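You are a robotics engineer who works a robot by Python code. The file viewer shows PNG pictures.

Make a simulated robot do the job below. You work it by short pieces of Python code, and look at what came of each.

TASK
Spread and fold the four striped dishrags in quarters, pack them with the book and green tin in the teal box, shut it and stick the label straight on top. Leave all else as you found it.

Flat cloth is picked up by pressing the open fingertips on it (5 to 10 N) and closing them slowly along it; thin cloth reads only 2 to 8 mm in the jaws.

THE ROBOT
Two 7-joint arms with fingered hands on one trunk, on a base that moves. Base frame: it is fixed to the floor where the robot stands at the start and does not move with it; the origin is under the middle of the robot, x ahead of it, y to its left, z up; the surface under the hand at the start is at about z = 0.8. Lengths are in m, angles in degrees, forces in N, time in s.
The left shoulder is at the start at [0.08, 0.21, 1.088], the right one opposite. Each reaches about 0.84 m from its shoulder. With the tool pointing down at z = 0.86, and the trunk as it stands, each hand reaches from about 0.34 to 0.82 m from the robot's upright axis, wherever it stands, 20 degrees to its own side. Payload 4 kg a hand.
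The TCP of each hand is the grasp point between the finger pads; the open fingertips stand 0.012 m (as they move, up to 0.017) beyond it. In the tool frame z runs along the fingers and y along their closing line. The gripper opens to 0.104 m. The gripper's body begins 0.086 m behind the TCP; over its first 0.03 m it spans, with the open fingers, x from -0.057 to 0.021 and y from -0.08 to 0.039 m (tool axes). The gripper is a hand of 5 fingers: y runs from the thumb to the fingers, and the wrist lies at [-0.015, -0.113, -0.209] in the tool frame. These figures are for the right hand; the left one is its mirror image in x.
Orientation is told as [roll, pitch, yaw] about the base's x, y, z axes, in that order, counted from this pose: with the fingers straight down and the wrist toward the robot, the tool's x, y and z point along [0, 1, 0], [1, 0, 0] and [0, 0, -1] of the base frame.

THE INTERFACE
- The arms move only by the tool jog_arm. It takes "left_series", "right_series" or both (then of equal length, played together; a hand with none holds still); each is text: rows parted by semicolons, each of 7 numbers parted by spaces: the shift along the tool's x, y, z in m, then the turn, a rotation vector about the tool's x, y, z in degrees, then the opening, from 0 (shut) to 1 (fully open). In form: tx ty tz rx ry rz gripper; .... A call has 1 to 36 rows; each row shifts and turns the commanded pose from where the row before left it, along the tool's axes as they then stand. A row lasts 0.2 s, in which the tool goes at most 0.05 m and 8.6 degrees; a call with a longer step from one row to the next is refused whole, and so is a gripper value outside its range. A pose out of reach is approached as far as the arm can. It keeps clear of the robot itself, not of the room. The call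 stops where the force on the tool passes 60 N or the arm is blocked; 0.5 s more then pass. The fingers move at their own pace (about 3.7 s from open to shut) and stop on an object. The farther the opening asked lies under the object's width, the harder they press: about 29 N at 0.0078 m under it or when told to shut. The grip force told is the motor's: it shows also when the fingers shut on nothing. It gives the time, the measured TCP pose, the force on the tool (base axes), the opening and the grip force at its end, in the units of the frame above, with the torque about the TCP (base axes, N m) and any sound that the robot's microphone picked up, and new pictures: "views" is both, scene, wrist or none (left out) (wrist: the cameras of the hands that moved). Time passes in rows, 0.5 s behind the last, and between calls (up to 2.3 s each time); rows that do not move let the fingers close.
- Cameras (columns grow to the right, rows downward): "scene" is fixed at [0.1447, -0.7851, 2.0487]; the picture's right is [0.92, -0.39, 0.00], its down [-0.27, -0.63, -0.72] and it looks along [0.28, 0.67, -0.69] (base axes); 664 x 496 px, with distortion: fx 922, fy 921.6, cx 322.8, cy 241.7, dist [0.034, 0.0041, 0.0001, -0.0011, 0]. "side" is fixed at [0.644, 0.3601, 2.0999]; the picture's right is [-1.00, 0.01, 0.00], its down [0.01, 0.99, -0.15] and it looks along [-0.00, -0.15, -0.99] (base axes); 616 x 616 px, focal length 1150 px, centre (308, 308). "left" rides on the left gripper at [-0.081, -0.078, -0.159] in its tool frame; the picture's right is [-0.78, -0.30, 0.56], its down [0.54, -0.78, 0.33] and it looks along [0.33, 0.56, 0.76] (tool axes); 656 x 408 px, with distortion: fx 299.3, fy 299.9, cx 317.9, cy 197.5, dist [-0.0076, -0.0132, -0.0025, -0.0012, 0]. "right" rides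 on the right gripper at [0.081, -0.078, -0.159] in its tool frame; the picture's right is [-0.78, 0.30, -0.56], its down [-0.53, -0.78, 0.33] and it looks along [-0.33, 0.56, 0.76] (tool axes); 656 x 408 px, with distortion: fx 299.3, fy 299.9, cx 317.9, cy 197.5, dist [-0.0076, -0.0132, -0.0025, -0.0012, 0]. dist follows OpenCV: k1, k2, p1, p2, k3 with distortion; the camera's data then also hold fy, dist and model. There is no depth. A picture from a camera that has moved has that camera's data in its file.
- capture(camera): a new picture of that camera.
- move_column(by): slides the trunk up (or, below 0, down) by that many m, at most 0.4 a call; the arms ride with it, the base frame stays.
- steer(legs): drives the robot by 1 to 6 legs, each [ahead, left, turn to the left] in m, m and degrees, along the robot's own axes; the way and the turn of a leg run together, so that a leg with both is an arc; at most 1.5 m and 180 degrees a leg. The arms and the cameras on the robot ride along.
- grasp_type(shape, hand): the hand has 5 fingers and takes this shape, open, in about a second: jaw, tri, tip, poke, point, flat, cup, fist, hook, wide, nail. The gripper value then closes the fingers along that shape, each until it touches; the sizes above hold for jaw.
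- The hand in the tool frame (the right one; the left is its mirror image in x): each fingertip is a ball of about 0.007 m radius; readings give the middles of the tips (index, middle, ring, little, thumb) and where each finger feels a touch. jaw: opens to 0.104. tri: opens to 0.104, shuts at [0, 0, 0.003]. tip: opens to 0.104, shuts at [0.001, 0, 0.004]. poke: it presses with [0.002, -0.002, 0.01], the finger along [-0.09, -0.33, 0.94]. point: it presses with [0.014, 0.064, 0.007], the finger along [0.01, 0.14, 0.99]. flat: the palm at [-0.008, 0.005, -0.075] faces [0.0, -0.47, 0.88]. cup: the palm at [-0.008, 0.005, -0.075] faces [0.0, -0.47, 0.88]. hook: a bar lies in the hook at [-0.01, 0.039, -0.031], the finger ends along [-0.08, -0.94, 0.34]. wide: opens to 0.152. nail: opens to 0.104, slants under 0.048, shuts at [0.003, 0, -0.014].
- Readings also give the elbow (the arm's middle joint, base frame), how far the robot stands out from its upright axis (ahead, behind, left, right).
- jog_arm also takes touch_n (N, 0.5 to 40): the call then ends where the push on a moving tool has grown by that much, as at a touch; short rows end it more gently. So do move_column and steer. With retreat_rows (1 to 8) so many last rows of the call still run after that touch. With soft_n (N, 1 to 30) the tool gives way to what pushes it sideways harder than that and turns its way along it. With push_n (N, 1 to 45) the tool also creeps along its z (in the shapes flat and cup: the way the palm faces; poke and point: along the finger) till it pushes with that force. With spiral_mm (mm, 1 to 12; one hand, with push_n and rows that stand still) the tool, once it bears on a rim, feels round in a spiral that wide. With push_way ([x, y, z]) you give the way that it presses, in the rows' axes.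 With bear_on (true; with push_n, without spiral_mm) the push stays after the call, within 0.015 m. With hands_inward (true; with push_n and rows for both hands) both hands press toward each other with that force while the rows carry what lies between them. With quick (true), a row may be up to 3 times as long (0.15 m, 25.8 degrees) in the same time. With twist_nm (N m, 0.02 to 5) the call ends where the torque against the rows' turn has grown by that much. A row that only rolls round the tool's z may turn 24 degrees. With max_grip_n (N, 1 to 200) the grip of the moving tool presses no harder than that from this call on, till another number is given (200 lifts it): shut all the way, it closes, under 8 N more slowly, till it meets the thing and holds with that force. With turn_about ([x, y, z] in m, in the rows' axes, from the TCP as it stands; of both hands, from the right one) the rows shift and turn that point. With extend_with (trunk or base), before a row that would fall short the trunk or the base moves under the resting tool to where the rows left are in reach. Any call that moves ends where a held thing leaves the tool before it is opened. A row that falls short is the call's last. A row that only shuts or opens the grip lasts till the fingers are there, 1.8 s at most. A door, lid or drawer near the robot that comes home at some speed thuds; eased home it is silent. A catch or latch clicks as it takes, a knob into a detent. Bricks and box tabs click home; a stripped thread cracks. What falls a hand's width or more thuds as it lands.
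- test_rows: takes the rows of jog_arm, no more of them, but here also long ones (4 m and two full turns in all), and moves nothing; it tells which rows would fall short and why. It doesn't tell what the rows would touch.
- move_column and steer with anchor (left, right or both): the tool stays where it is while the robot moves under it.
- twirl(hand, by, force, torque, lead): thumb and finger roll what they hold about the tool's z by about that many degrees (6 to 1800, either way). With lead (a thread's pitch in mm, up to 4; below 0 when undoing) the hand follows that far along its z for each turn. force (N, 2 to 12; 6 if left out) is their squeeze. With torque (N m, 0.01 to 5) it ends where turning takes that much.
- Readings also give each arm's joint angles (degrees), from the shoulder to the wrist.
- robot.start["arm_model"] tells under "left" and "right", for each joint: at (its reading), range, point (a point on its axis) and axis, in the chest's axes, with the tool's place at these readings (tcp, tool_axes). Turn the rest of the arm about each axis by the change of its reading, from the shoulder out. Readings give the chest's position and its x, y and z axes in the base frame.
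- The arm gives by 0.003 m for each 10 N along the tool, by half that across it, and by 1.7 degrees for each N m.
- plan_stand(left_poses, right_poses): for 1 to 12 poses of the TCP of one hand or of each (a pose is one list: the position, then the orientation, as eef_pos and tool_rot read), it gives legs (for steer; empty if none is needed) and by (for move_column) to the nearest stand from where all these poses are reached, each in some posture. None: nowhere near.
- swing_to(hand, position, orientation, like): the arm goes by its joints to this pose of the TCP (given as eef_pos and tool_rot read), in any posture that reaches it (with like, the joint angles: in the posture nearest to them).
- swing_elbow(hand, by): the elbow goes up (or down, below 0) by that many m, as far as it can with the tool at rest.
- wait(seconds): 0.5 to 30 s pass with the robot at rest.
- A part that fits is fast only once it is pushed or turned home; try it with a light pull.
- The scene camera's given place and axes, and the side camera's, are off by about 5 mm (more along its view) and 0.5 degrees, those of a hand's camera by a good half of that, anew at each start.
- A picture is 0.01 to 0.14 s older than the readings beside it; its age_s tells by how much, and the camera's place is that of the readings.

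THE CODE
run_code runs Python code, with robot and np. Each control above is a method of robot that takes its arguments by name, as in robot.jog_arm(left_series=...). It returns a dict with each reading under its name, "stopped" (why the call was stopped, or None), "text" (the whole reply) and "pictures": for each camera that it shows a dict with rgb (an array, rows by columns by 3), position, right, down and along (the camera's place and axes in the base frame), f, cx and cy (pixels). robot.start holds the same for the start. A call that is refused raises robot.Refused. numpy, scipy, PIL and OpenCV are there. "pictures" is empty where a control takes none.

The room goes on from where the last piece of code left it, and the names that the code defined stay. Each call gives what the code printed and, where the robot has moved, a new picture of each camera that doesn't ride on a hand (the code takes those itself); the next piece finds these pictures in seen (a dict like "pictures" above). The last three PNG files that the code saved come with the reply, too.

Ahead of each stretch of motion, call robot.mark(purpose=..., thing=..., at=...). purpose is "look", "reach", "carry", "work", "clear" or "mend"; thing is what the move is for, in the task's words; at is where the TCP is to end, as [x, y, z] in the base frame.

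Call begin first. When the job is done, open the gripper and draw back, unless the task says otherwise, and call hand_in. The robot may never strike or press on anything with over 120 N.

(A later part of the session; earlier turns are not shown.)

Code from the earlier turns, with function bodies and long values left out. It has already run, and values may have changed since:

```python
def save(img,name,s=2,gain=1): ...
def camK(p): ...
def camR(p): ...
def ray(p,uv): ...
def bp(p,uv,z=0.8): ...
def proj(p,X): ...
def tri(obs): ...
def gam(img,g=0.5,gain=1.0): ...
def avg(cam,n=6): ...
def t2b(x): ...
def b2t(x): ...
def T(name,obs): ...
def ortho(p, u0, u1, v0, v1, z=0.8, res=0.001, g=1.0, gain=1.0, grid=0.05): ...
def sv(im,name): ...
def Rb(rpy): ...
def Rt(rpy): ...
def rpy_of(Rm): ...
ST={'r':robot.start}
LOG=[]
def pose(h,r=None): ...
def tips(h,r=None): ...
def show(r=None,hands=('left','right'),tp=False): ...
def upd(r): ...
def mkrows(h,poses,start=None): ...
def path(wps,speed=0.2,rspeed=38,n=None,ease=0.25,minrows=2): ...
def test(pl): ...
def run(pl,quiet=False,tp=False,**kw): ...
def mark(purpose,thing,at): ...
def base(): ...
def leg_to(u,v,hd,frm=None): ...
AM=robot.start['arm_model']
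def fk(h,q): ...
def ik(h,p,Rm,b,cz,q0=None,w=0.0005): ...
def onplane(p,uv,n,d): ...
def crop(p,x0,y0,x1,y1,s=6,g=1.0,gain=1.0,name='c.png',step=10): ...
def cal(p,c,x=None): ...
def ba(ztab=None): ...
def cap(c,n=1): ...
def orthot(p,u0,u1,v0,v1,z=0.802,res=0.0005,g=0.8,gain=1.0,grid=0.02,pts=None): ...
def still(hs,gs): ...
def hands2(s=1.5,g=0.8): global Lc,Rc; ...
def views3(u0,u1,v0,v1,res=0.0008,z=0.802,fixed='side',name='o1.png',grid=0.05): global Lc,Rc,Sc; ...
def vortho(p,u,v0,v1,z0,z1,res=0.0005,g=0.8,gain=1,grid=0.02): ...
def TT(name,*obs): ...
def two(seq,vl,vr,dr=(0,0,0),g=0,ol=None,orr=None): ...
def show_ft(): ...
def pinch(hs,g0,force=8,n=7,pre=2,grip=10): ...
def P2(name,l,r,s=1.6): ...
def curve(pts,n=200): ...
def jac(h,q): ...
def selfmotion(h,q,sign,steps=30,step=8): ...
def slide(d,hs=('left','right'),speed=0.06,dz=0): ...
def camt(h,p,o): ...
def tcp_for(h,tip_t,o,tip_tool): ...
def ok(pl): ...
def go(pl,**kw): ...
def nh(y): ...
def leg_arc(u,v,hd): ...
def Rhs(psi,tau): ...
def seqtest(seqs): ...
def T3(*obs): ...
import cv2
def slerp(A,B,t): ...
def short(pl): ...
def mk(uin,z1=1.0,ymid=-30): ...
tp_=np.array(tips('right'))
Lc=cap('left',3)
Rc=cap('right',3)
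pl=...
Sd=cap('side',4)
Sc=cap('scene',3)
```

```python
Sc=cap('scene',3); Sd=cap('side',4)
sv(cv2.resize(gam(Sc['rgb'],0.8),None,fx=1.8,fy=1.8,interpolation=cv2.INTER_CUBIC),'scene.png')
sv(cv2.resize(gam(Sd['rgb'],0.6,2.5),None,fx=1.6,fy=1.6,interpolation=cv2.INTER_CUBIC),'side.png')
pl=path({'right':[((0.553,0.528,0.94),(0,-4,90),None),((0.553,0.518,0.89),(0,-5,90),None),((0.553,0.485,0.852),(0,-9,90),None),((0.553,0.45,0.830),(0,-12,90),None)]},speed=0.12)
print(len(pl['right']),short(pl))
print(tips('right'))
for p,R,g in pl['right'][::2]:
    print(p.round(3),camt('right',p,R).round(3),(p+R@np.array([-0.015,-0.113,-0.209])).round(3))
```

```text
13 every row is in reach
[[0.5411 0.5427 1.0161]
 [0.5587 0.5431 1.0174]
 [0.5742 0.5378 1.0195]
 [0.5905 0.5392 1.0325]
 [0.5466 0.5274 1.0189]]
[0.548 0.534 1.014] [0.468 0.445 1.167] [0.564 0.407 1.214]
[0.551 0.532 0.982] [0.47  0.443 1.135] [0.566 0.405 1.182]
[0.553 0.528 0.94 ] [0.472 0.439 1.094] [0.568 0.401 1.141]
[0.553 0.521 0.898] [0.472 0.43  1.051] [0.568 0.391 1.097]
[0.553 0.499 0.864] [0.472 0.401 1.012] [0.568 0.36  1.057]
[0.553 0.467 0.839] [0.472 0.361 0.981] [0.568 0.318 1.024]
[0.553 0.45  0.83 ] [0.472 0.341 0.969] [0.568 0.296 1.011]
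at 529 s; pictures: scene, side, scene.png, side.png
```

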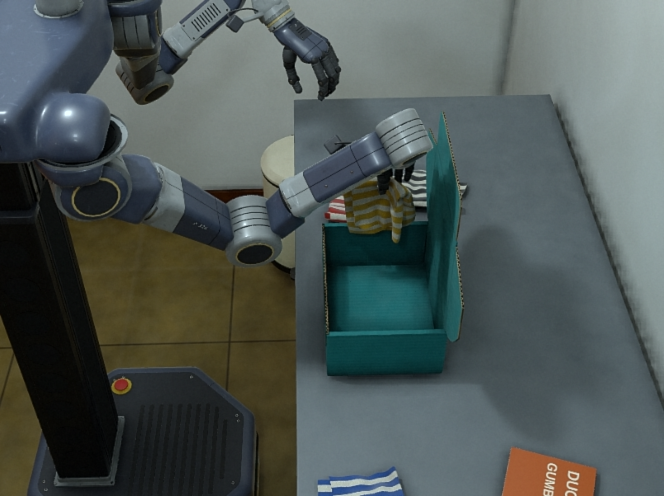

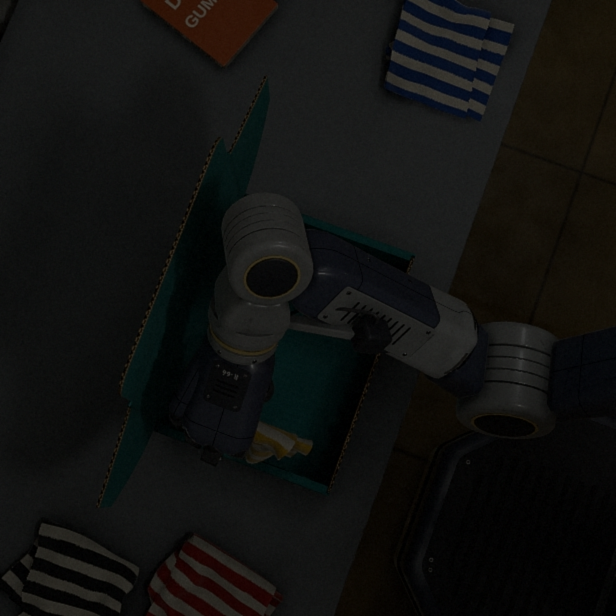

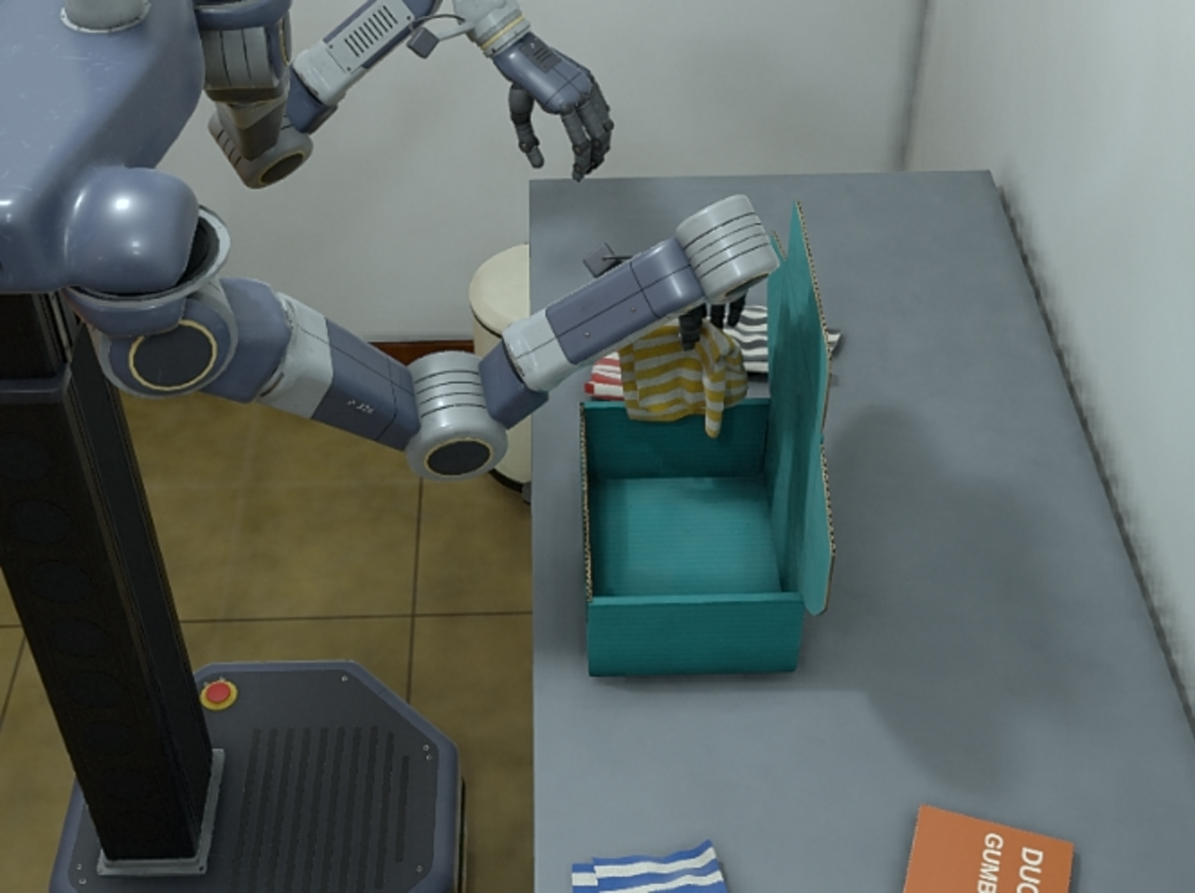

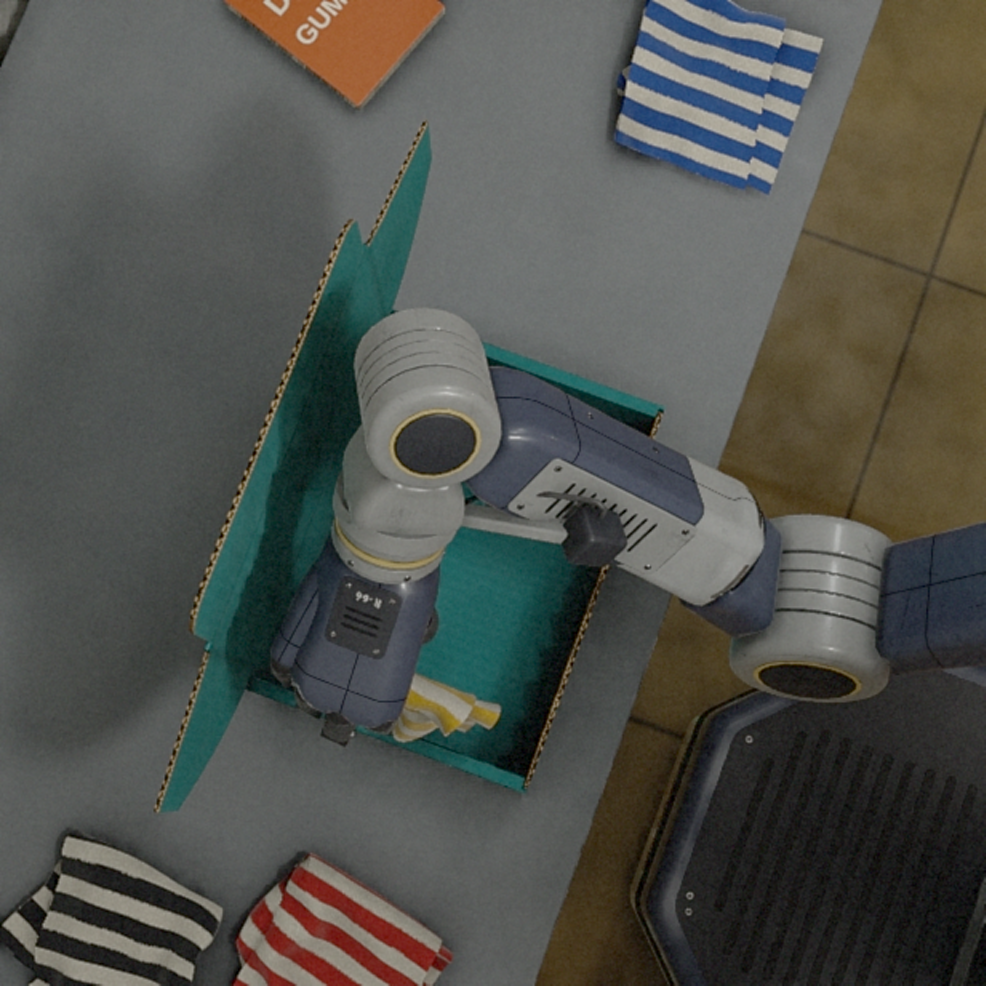

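```python
for r in LOG:
    try:
        p,Rm=pose('right',r); o=rpy_of(Rm)
    except Exception as e: continue
    if o[2]>55:
        b=r['robot x, y, heading']
        print(r['time'],np.round(b2t([b[0],b[1],0])[:2],2),round(r['chest position'][2],3),p.round(3),np.round(o),np.round(r['right_joint angles']).astype(int),np.round(b2t(r['right_elbow']),2))
print(AM['right']['range'])
q=np.array(ST['r']['right_joint angles'])
for p,R,g in pl['right'][::2]:
    q,e,a,pts=ik('right',p,R,base(),1.23,q)
    print(p.round(3),q.round(),pts[3].round(3),pts[5].round(3))
for x in selfmotion('right',q,1,8): print(x)
for x in selfmotion('right',q,-1,8): print(x)
```

```text
51.2 [-0.02  0.12] 1.229 [0.485 0.12  0.869] [-0.  0. 90.] [ 23  69 -93  69 101 -55 -54] [ 0.31 -0.23  1.12]
52.7 [-0.02  0.12] 1.23 [0.486 0.121 0.815] [ 0. -0. 90.] [ 21  64 -94  62 101 -52 -61] [ 0.3  -0.21  1.1 ]
56.8 [-0.02  0.12] 1.23 [0.485 0.122 0.812] [ 0. -0. 90.] [ 21  63 -94  62 101 -52 -62] [ 0.3  -0.21  1.09]
60.2 [-0.02  0.12] 1.229 [0.49  0.161 0.946] [ 0.  0. 90.] [ 18  78 -88  70 102 -60 -45] [ 0.33 -0.2   1.16]
63.7 [-0.02  0.12] 1.229 [ 0.5   -0.002  0.825] [ -0. -25.  91.] [  40   52  -78   48  119  -74 -101] [ 0.23 -0.26  1.04]
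65.2 [-0.02  0.12] 1.229 [ 0.5   -0.002  0.827] [ -0. -25.  90.] [  40   52  -78   49  119  -74 -101] [ 0.23 -0.26  1.04]
308.1 [-0.02  0.94] 1.23 [0.5   0.985 0.845] [-0. -2. 90.] [  2  44 -38  58  60 -76 -63] [0.26 0.71 1.  ]
309.4 [-0.02  0.94] 1.23 [0.504 0.984 0.815] [ 0. -2. 87.] [  2  43 -38  55  59 -72 -64] [0.25 0.71 1.  ]
312.9 [-0.02  0.94] 1.23 [0.505 0.987 0.811] [-0. -2. 87.] [  1  43 -38  54  60 -71 -65] [0.25 0.71 1.  ]
316.1 [-0.02  0.94] 1.23 [0.52  0.973 0.951] [-0. -1. 80.] [  4  51 -35  69  56 -85 -44] [0.28 0.7  1.03]
318.8 [-0.02  0.94] 1.23 [0.623 0.983 0.888] [ 0. -2. 87.] [-12  76 -27   3  67 -70 -85] [0.34 0.78 1.14]
375.0 [-0.02  0.94] 1.231 [0.462 0.964 0.844] [-0. -2. 88.] [ 24  59 -87  72  88 -55 -50] [0.29 0.61 1.08]
376.1 [-0.02  0.94] 1.23 [0.462 0.964 0.815] [ 0. -2. 87.] [ 23  56 -88  68  89 -52 -53] [0.28 0.61 1.06]
380.0 [-0.02  0.94] 1.23 [0.463 0.967 0.811] [ 0. -3. 87.] [ 23  56 -88  67  89 -52 -54] [0.28 0.61 1.06]
381.7 [-0.02  0.94] 1.23 [0.465 0.964 0.86 ] [ 0. -2. 87.] [ 24  61 -87  73  89 -56 -47] [0.29 0.6  1.08]
383.3 [-0.02  0.94] 1.23 [0.468 0.965 0.906] [ 0. -2. 87.] [ 24  65 -83  77  90 -60 -43] [0.3 0.6 1.1]
449.4 [-0.01  0.94] 1.231 [0.665 0.901 1.085] [-22. -12.  96.] [-10  75  25  39  28 -96 -96] [0.34 0.78 1.14]
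456.9 [-0.01  0.94] 1.231 [0.427 0.906 0.82 ] [ 0. -2. 88.] [-28  23  27  81  29 -97 -81] [0.15 0.78 0.95]
459.8 [-0.01  0.94] 1.231 [0.427 0.892 0.814] [ 0. -2. 88.] [-27  22  27  80  29 -98 -83] [0.15 0.78 0.95]
488.7 [-0.01  0.94] 1.231 [0.478 0.965 0.845] [ 0. -2. 89.] [-28  35  22  68  26 -93 -77] [0.2  0.81 0.98]
490.0 [-0.01  0.94] 1.231 [0.461 0.964 0.815] [-0. -2. 85.] [-30  29  22  71  27 -87 -74] [0.17 0.8  0.96]
494.1 [-0.01  0.94] 1.231 [0.463 0.966 0.811] [-1. -2. 85.] [-30  29  22  70  27 -86 -75] [0.17 0.8  0.96]
496.2 [-0.01  0.94] 1.231 [0.469 0.964 0.87 ] [ 0. -1. 86.] [-29  34  20  74  26 -96 -70] [0.19 0.81 0.97]
499.2 [-0.01  0.94] 1.231 [0.462 0.974 0.814] [ 0. -2. 86.] [-30  30  20  69  28 -87 -75] [0.18 0.8  0.96]
502.1 [-0.01  0.94] 1.231 [0.46  0.943 0.813] [ 0. -2. 86.] [-27  28  21  71  28 -90 -77] [0.17 0.79 0.96]
505.4 [-0.01  0.94] 1.231 [0.413 0.926 0.815] [ 0. -0. 86.] [-29  20  20  84  30 -93 -74] [0.13 0.77 0.94]
508.2 [-0.01  0.94] 1.231 [0.412 0.905 0.811] [-0. -1. 86.] [-26  18  22  84  31 -94 -77] [0.13 0.77 0.94]
516.2 [-0.01  0.94] 1.231 [0.458 0.945 0.813] [ 0. -1. 86.] [-26  28  19  71  28 -90 -76] [0.17 0.79 0.96]
520.1 [-0.01  0.94] 1.231 [0.459 0.947 0.811] [ 0. -2. 86.] [-26  28  19  71  29 -89 -76] [0.17 0.79 0.96]
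522.2 [-0.01  0.94] 1.231 [0.468 0.944 0.87 ] [ 0. -1. 87.] [-25  33  18  75  28 -98 -72] [0.2  0.8  0.97]
524.3 [-0.01  0.94] 1.231 [0.497 0.94  1.02 ] [ 0. -4. 90.] [ -22   53   18   74   29 -115  -65] [0.27 0.82 1.03]
527.5 [0.03 0.53] 1.231 [0.548 0.534 1.02 ] [ 0. -4. 90.] [ -22   53   18   74   29 -115  -65] [0.32 0.41 1.03]
[[-107.0, 107.0], [-66.0, 124.0], [-147.0, 147.0], [2.0, 147.0], [-164.0, 164.0], [-115.0, 115.0], [-172.0, 172.0]]
[0.548 0.534 1.014] [ 21.  69. -63.  73.  91. -79. -46.] [0.367 0.202 1.116] [0.564 0.406 1.214]
[0.551 0.532 0.982] [ 23.  69. -70.  72.  93. -73. -49.] [0.363 0.194 1.115] [0.566 0.405 1.183]
[0.553 0.528 0.94 ] [ 23.  64. -71.  70.  91. -71. -53.] [0.352 0.197 1.092] [0.568 0.4   1.141]
[0.553 0.521 0.898] [ 24.  58. -70.  67.  88. -70. -59.] [0.337 0.2   1.067] [0.568 0.39  1.098]
[0.553 0.499 0.864] [ 27.  53. -68.  64.  88. -70. -68.] [0.316 0.197 1.043] [0.568 0.359 1.057]
[0.553 0.467 0.839] [ 30.  49. -66.  60.  90. -71. -77.] [0.296 0.19  1.027] [0.568 0.317 1.024]
[0.553 0.45  0.83 ] [ 32.  48. -66.  58.  91. -73. -81.] [0.288 0.186 1.023] [0.568 0.296 1.011]
(array([ 31,  46, -60,  58,  87, -75, -81]), array([0.28, 0.2 , 1.01]))
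(array([ 29,  44, -55,  58,  83, -77, -82]), array([0.28, 0.21, 1.01]))
(array([ 27,  42, -49,  58,  78, -80, -82]), array([0.28, 0.22, 1.  ]))
(array([ 24,  40, -43,  58,  74, -82, -83]), array([0.28, 0.23, 0.99]))
(array([ 22,  39, -37,  58,  71, -84, -83]), array([0.27, 0.24, 0.99]))
(array([ 19,  38, -31,  58,  67, -86, -84]), array([0.27, 0.25, 0.98]))
(array([ 16,  37, -25,  58,  63, -88, -85]), array([0.27, 0.26, 0.98]))
(array([ 13,  36, -19,  58,  60, -90, -86]), array([0.27, 0.28, 0.98]))
(array([ 34,  50, -71,  58,  96, -70, -82]), array([0.29, 0.18, 1.03]))
(array([ 34,  53, -76,  58, 101, -67, -82]), array([0.3 , 0.17, 1.05]))
(array([ 35,  55, -81,  58, 106, -65, -83]), array([0.3 , 0.16, 1.06]))
(array([ 35,  58, -86,  58, 111, -62, -84]), array([0.31, 0.15, 1.07]))
(array([ 36,  61, -91,  58, 116, -60, -85]), array([0.32, 0.15, 1.08]))
(array([ 35,  63, -96,  58, 121, -58, -86]), array([0.32, 0.15, 1.1 ]))
(array([  35,   66, -100,   58,  127,  -56,  -88]), array([0.33, 0.14, 1.11]))
(array([  34,   68, -104,   58,  133,  -54,  -90]), array([0.33, 0.14, 1.12]))
at 529 s; pictures: none, as the robot has not moved
```

```python
pl=path({'right':[((0.548,0.524,0.94),(0,-5,90),None),((0.548,0.514,0.893),(0,-7,90),None),((0.548,0.484,0.850),(0,-11,90),None),((0.548,0.452,0.826),(0,-14,90),None)]},speed=0.11)
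mark('carry','yellow dishrag into the teal box',(0.548,0.452,0.826))
r=go(pl,tp=True)
hands2(1.5)
```

```text
t 531.8 stopped: None | base [0.033  0.5291] -0.1 chest z 1.2308
  right [0.5482 0.4518 0.8261] [ -0.1 -14.1  89.8] F [-0.9  0.3  0.7] w 0.007 gf 10.6 q [ -9  35  23  59  38 -99 -96] elb [0.27 0.35 0.97]
    tips [[0.5419, 0.4609, 0.8236], [0.5595, 0.461, 0.825], [0.5749, 0.4553, 0.8262], [0.5911, 0.4543, 0.8393], [0.5472, 0.4453, 0.8237]]
  > right joints allow a turn about the tool's z of: [260.0, -90.0]
at 532 s; pictures: scene, side, hands.png
```

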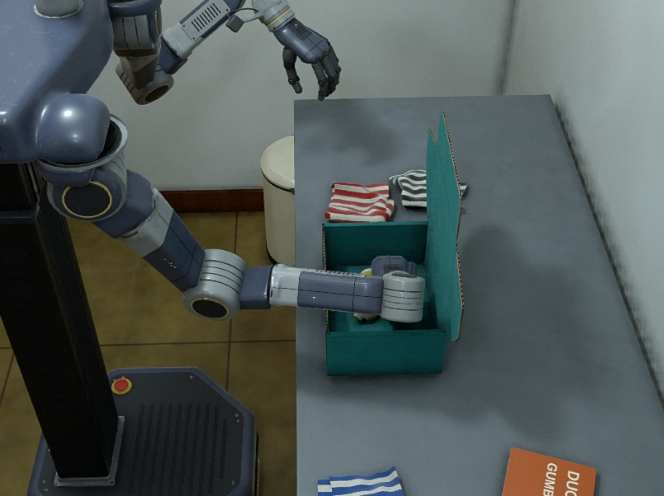

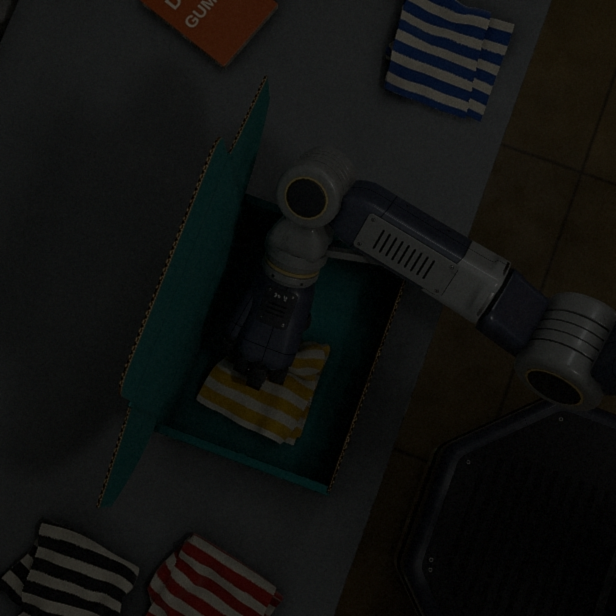

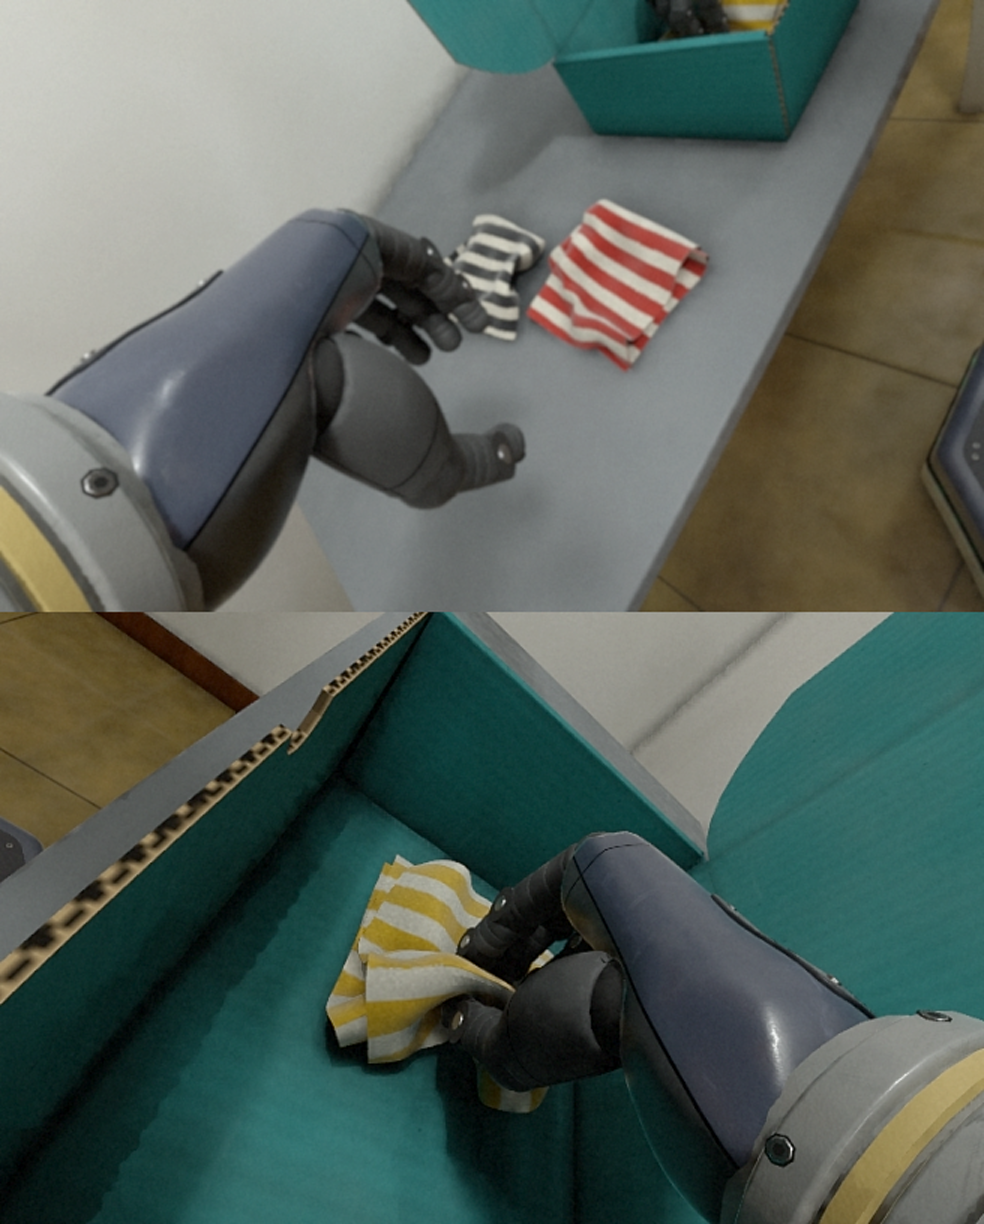

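```python
mark('clear','yellow dishrag',(0.53,0.47,0.99))
p0,R_=pose('right')
pl=path({'right':[((0.548,0.432,0.832),(0,-11,90),0.33),((0.548,0.405,0.846),(0,-5,90),0.33),((0.546,0.41,0.89),(0,-4,90),0.33),((0.53,0.47,0.99),(0,-4,90),0.4)]},speed=0.12)
pl['right']=[(p0,R_,0.15),(p0,R_,0.3),(p0,R_,0.33)]+[(a,b,max(g,0.33)) for a,b,g in pl['right']]
r=go(pl,tp=True)
views3(0.40,0.78,0.28,0.86,res=0.001)
hands2(1.5)
```

```text
t 536.9 stopped: None | base [0.033  0.5291] -0.1 chest z 1.2309
  right [0.53   0.4698 0.9897] [ 0.2 -4.  90.1] F [-0.6 -0.7 -2.3] w 0.0389 gf 0.0 q [  -5   44    4   81   44 -115  -65] elb [0.31 0.34 1.  ]
    tips [[0.5238, 0.4966, 0.9873], [0.541, 0.4969, 0.9875], [0.5575, 0.4983, 0.9919], [0.5734, 0.4987, 1.0037], [0.5302, 0.4425, 0.9853]]
  > right joints allow a turn about the tool's z of: [260.0, -120.0]
at 537 s; pictures: scene, side, o1.png, hands.png
```

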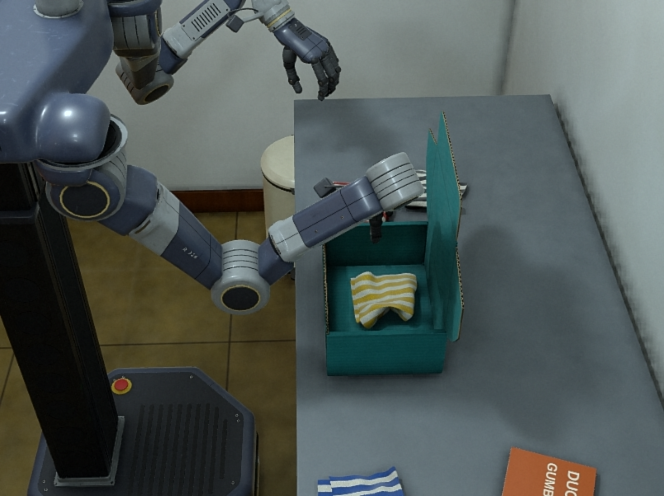

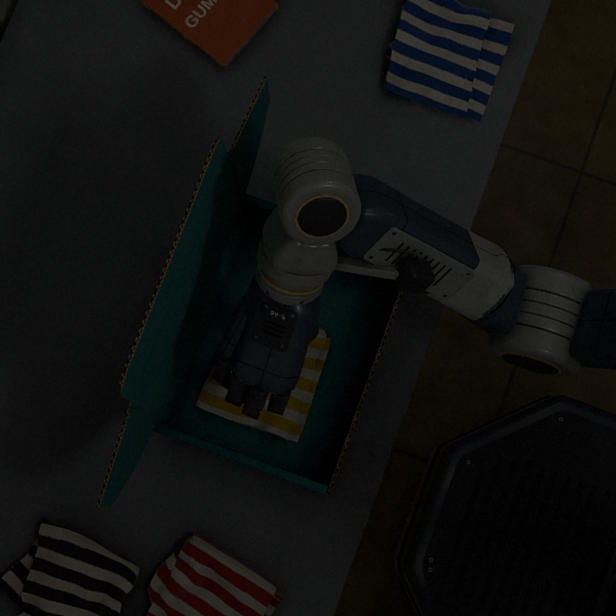

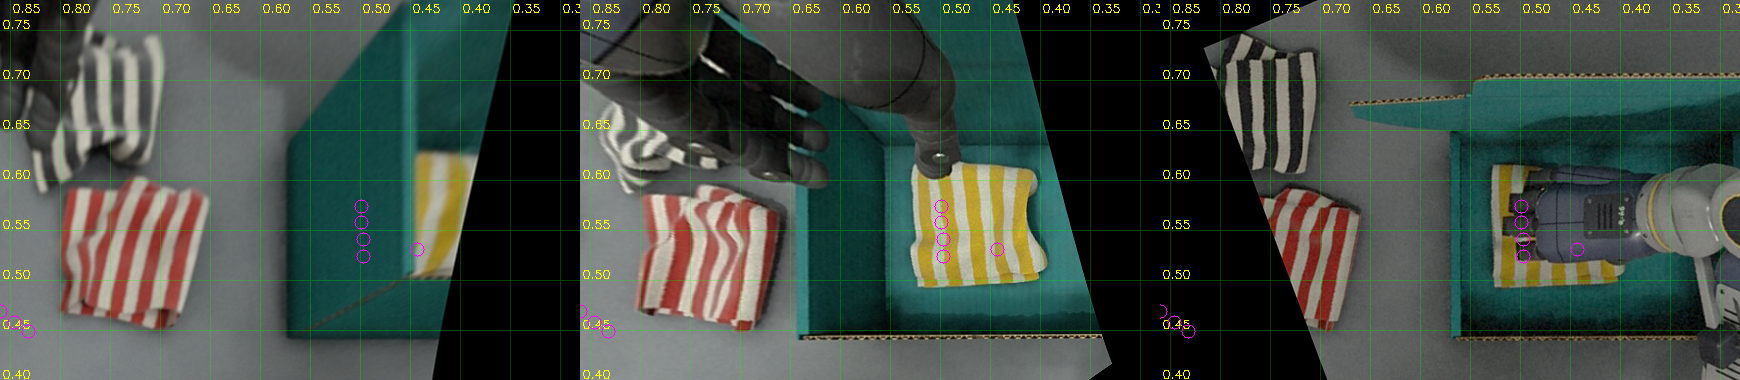

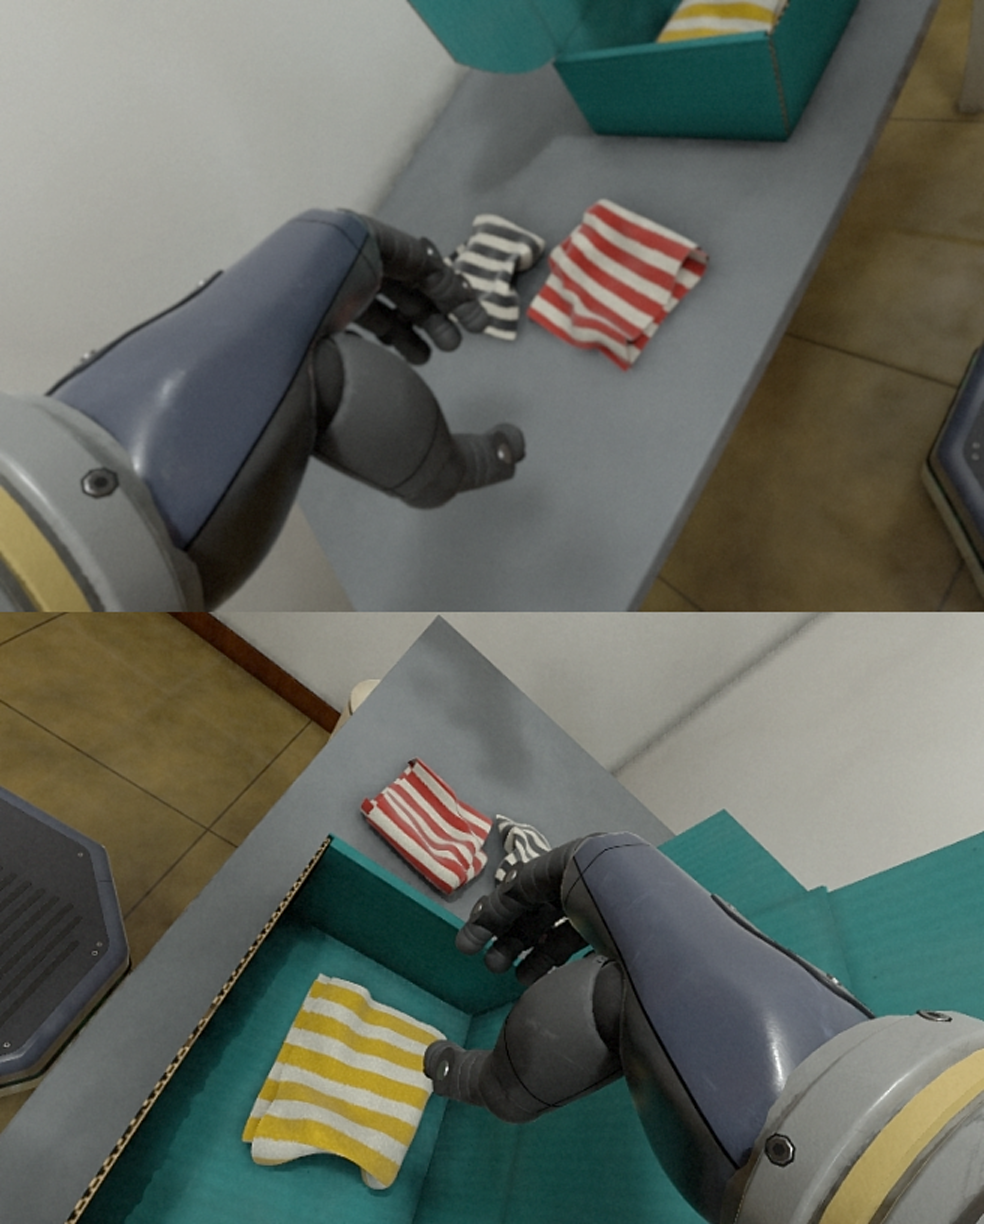

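```python
views3(0.42,0.78,0.62,0.88,res=0.0005,z=0.808,grid=0.02)
crop(Lc,330,110,500,260,s=6,g=0.8,name='c.png')
for yaw in (0,20,35,50):
  for pit in (-45,-60):
    print(yaw,pit,end=': ')
    pl=path({'right':[((0.42,0.60,0.98),(0,-25,65),0.6),((0.33,0.70,0.86),(0,pit+5,yaw+5),0.8),((0.385,0.735,0.81),(0,pit,yaw),0.8)]})
    q,e,a,pts=ik('right',(0.385,0.735,0.81),Rt((0,pit,yaw)),base(),1.23)
    print(len(pl['right']),short(pl),q.round(),pts[3].round(2),pts[5].round(2))
```

```text
0 -45: 20 every row is in reach [-69.  28. -31.  46. -67. -89. 109.] [0.17 0.43 0.96] [0.16 0.72 0.88]
0 -60: 21 every row is in reach [ 77. -43. -88.  25.   3.  79. -45.] [0.05 0.51 1.01] [0.15 0.72 0.82]
20 -45: 16 every row is in reach [-56.  12. -30.  65.  98.  63. -78.] [0.15 0.35 0.93] [0.18 0.64 0.88]
20 -60: 18 every row is in reach [-60.  15. -31.  50.  81.  73. -59.] [0.15 0.36 0.94] [0.17 0.64 0.82]
35 -45: 15 every row is in reach [-40.   3. -34.  74.  87.  38. -78.] [0.12 0.31 0.93] [0.21 0.59 0.88]
35 -60: 16 every row is in reach [-42.   5. -36.  60.  59.  51. -48.] [0.13 0.32 0.93] [0.2  0.59 0.82]
50 -45: 15 every row is in reach [-28.  -2. -31.  77.  56.  11. -55.] [0.1  0.3  0.93] [0.25 0.55 0.88]
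50 -60: 15 every row is in reach [-31.   0. -30.  64.  18.  34. -16.] [0.11 0.3  0.93] [0.24 0.54 0.82]
at 537 s; pictures: scene, side, o1.png, c.png
```

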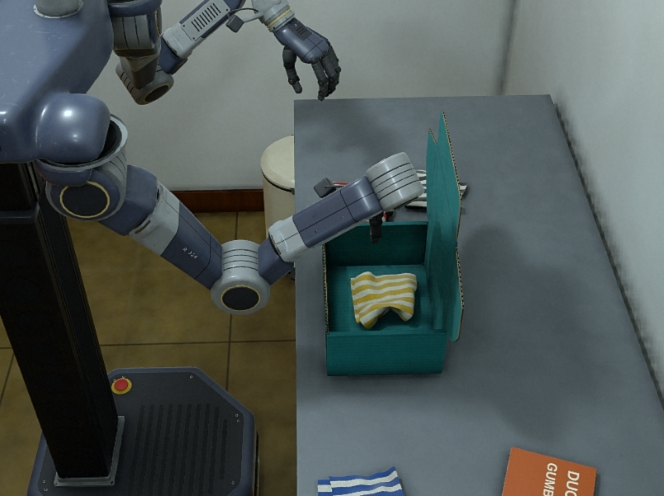

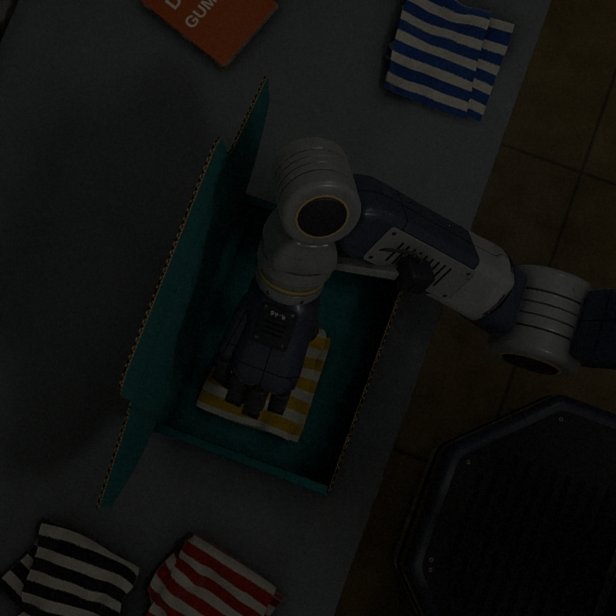

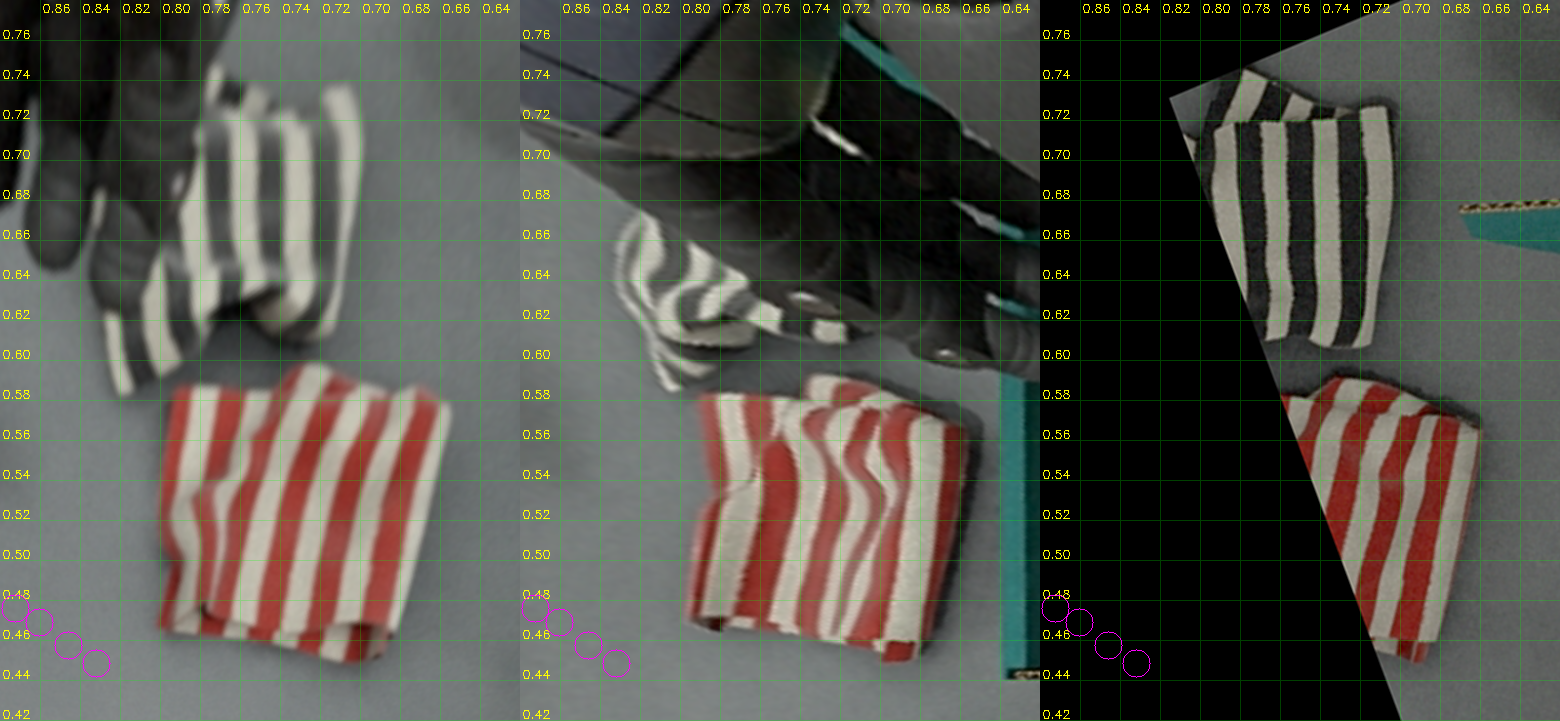

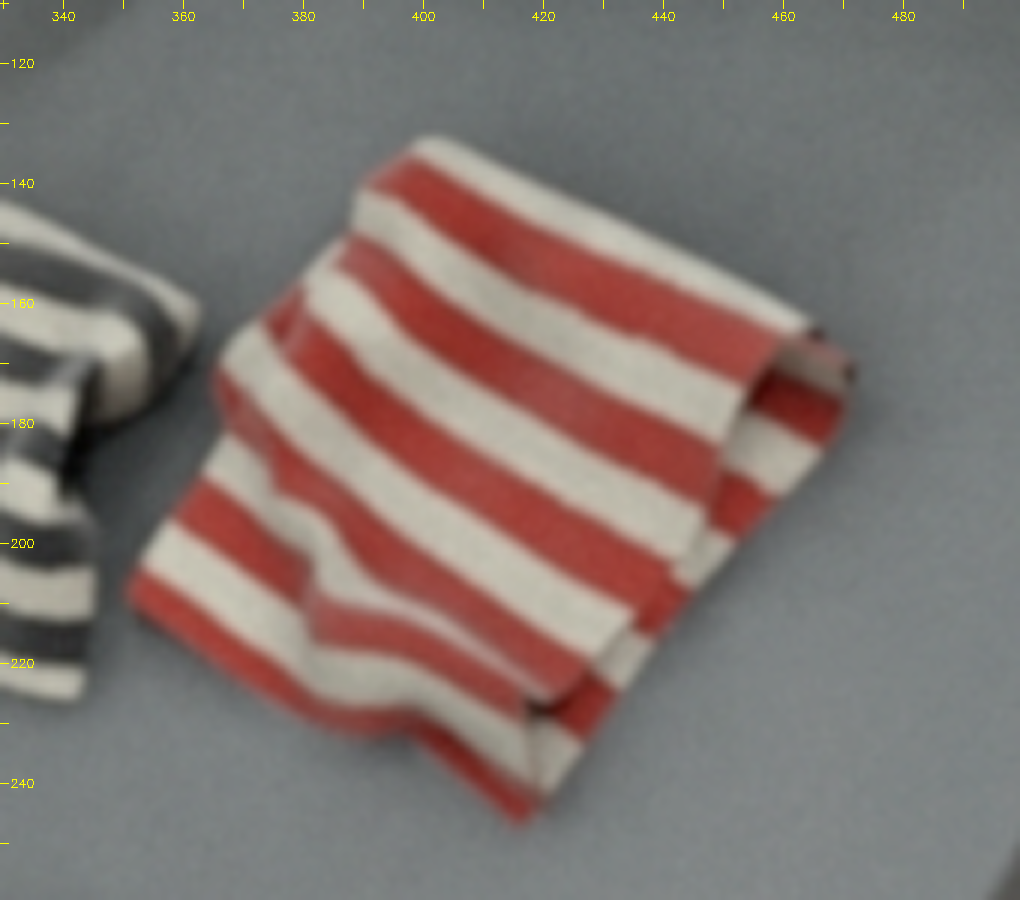

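```python
pl=path({'left':[((0.48,0.81,0.94),(0,-4,-65),0.45),((0.55,0.745,0.87),(0,-2,-94),0.45),((0.558,0.735,0.819),(0,-2,-98),0.45)],
         'right':[((0.42,0.55,0.99),(0,-22,65),0.5),((0.325,0.64,0.89),(0,-48,33),0.7),((0.305,0.68,0.812),(0,-58,20),0.75)]},speed=0.2)
print(len(pl['left']),short(pl))
mark('reach','red dishrag',(0.558,0.735,0.819))
r=go(pl,tp=True)
hands2(1.5)
```

```text
16 every row is in reach
t 541.3 stopped: None | base [0.033  0.5291] -0.1 chest z 1.2305
  left [0.5581 0.7354 0.8188] [  0.   -2.  -97.8] F [-0.6  1.6  1.7] w 0.0465 gf 0.2 q [ 38  54 -65  50  86 -86 -95] elb [0.29 0.9  1.05]
    tips [[0.548, 0.7056, 0.8154], [0.5645, 0.7034, 0.816], [0.5813, 0.7012, 0.82], [0.596, 0.6976, 0.8322], [0.562, 0.7656, 0.815]]
  right [0.3048 0.6789 0.8106] [ -0.1 -58.2  20.1] F [-1.1 -0.2 -2. ] w 0.0792 gf 0.0 q [ 20 -31 -66  65  20  56 -43] elb [-0.04  0.36  0.98]
    tips [[0.328, 0.6942, 0.8474], [0.3343, 0.6783, 0.8484], [0.3377, 0.6605, 0.8497], [0.3317, 0.6429, 0.8584], [0.2835, 0.6714, 0.7686]]
  > left joints allow a turn about the tool's z of: [80.0, -270.0]
  > right joints allow a turn about the tool's z of: [0.0, -270.0]
at 541 s; pictures: scene, side, hands.png
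```

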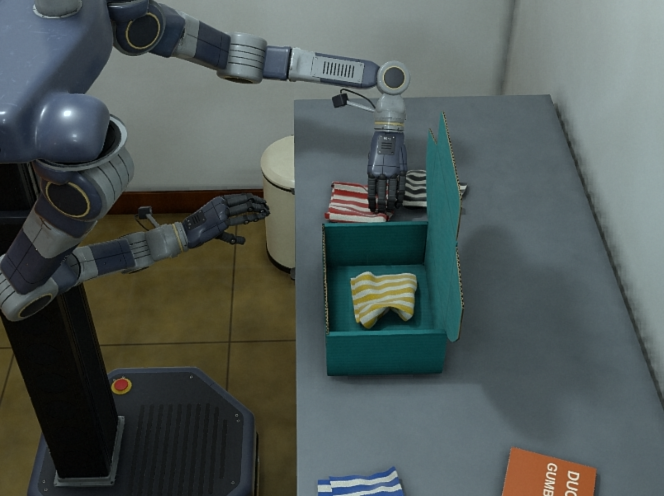

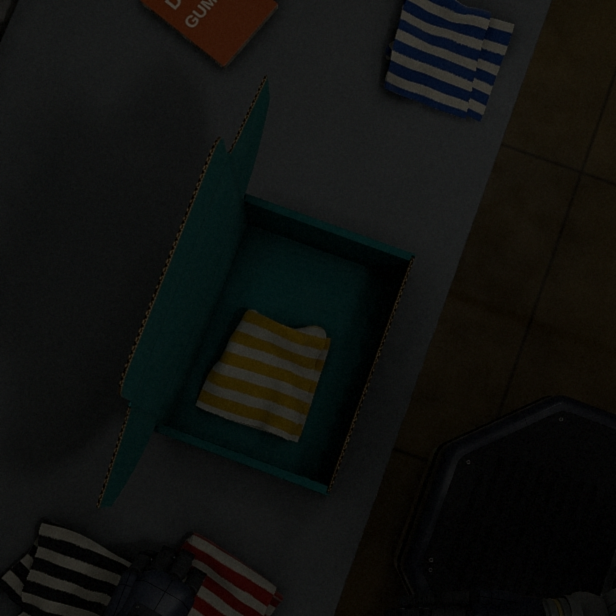

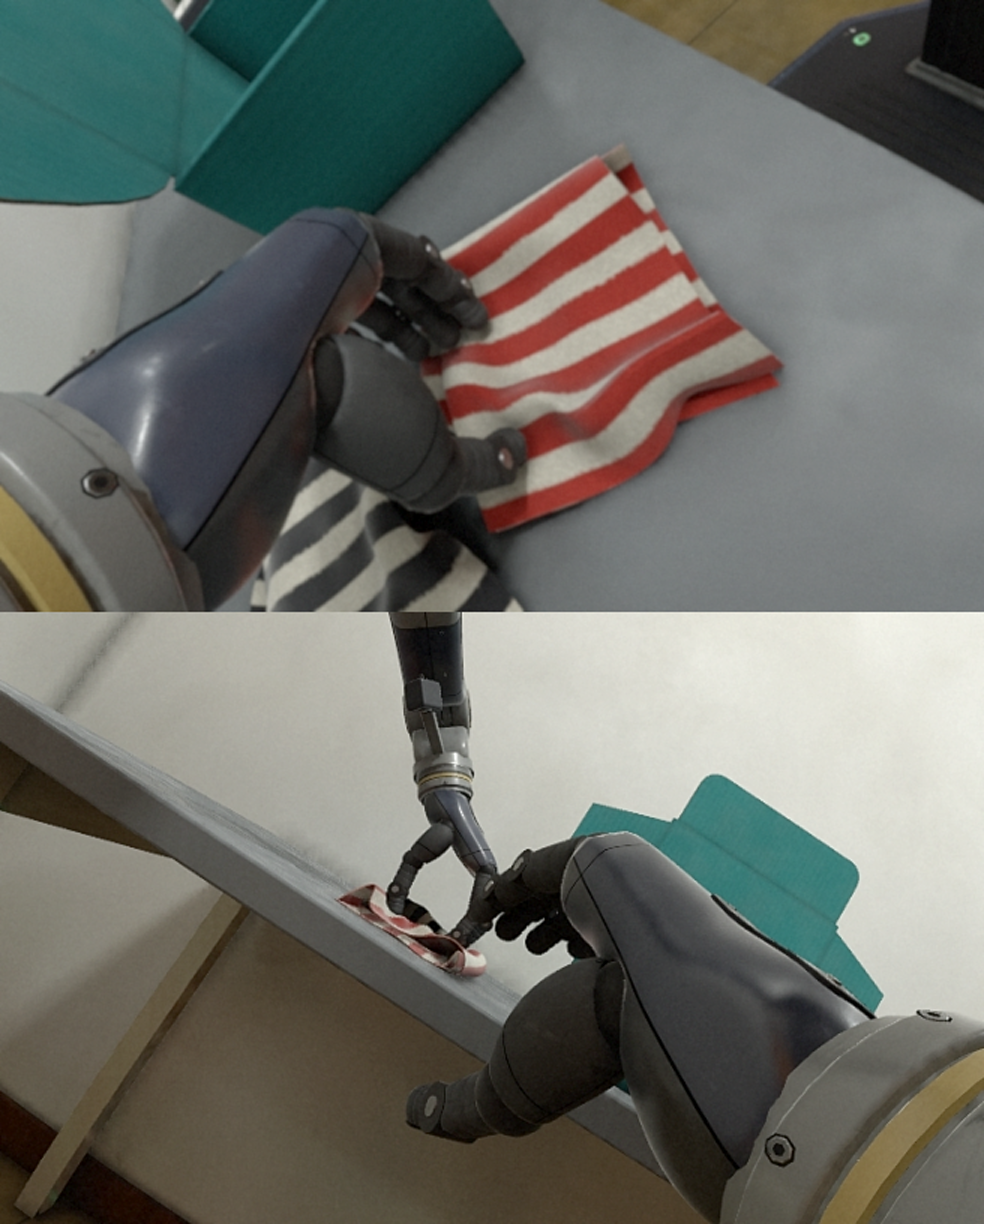

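```python
seqtest({'right':[((0.38,0.715,0.812),(0,-58,20)),((0.38,0.70,0.90),(0,-40,35)),((0.42,0.62,1.0),(0,-20,65)),((0.548,0.53,1.03),(0,-5,90)),((0.548,0.514,0.91),(0,-7,90)),((0.548,0.43,0.835),(0,-12,90))]})
pl=path({'left':[((0.556,0.735,0.8160),(0,-2,-98),None),((0.447,0.75,0.8160),(0,-2,-71),None)]},speed=0.07,rspeed=20)
print(len(pl['left']),short(pl))
mark('work','slide red dishrag to the table edge',(0.447,0.75,0.816))
r=go(pl,tp=True,push_n=4)
hands2(1.5)
```

```text
right hand would fall short: row 3, 4, 5 (row 3: joint 5 at its end (1 is at the shoulder); short by 0.078 m and 21.0 degrees; another posture of the arm reaches the last pose; with extend_with the robot looks for a place from which the rows are in reach)
right fingertips at the last pose, as now bent (base frame): [[0.678, 0.247, 0.841], [0.694, 0.241, 0.841], [0.71, 0.234, 0.845], [0.723, 0.228, 0.859], [0.651, 0.16, 0.823]]
11 every row is in reach
t 544.1 stopped: None | base [0.033  0.5291] -0.1 chest z 1.2305
  left [0.4472 0.7495 0.8148] [  0.3  -1.9 -71.4] F [-0.5  1.1  4.6] w 0.047 gf 0.1 q [ 77  28 -76  91  64 -84 -71] elb [0.13 0.88 0.96]
    tips [[0.4513, 0.7184, 0.8113], [0.4672, 0.7238, 0.812], [0.4831, 0.7293, 0.8161], [0.4979, 0.7326, 0.8284], [0.4366, 0.7782, 0.811]]
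  > left joints allow a turn about the tool's z of: [150.0, -120.0]
at 544 s; pictures: scene, side, hands.png
```

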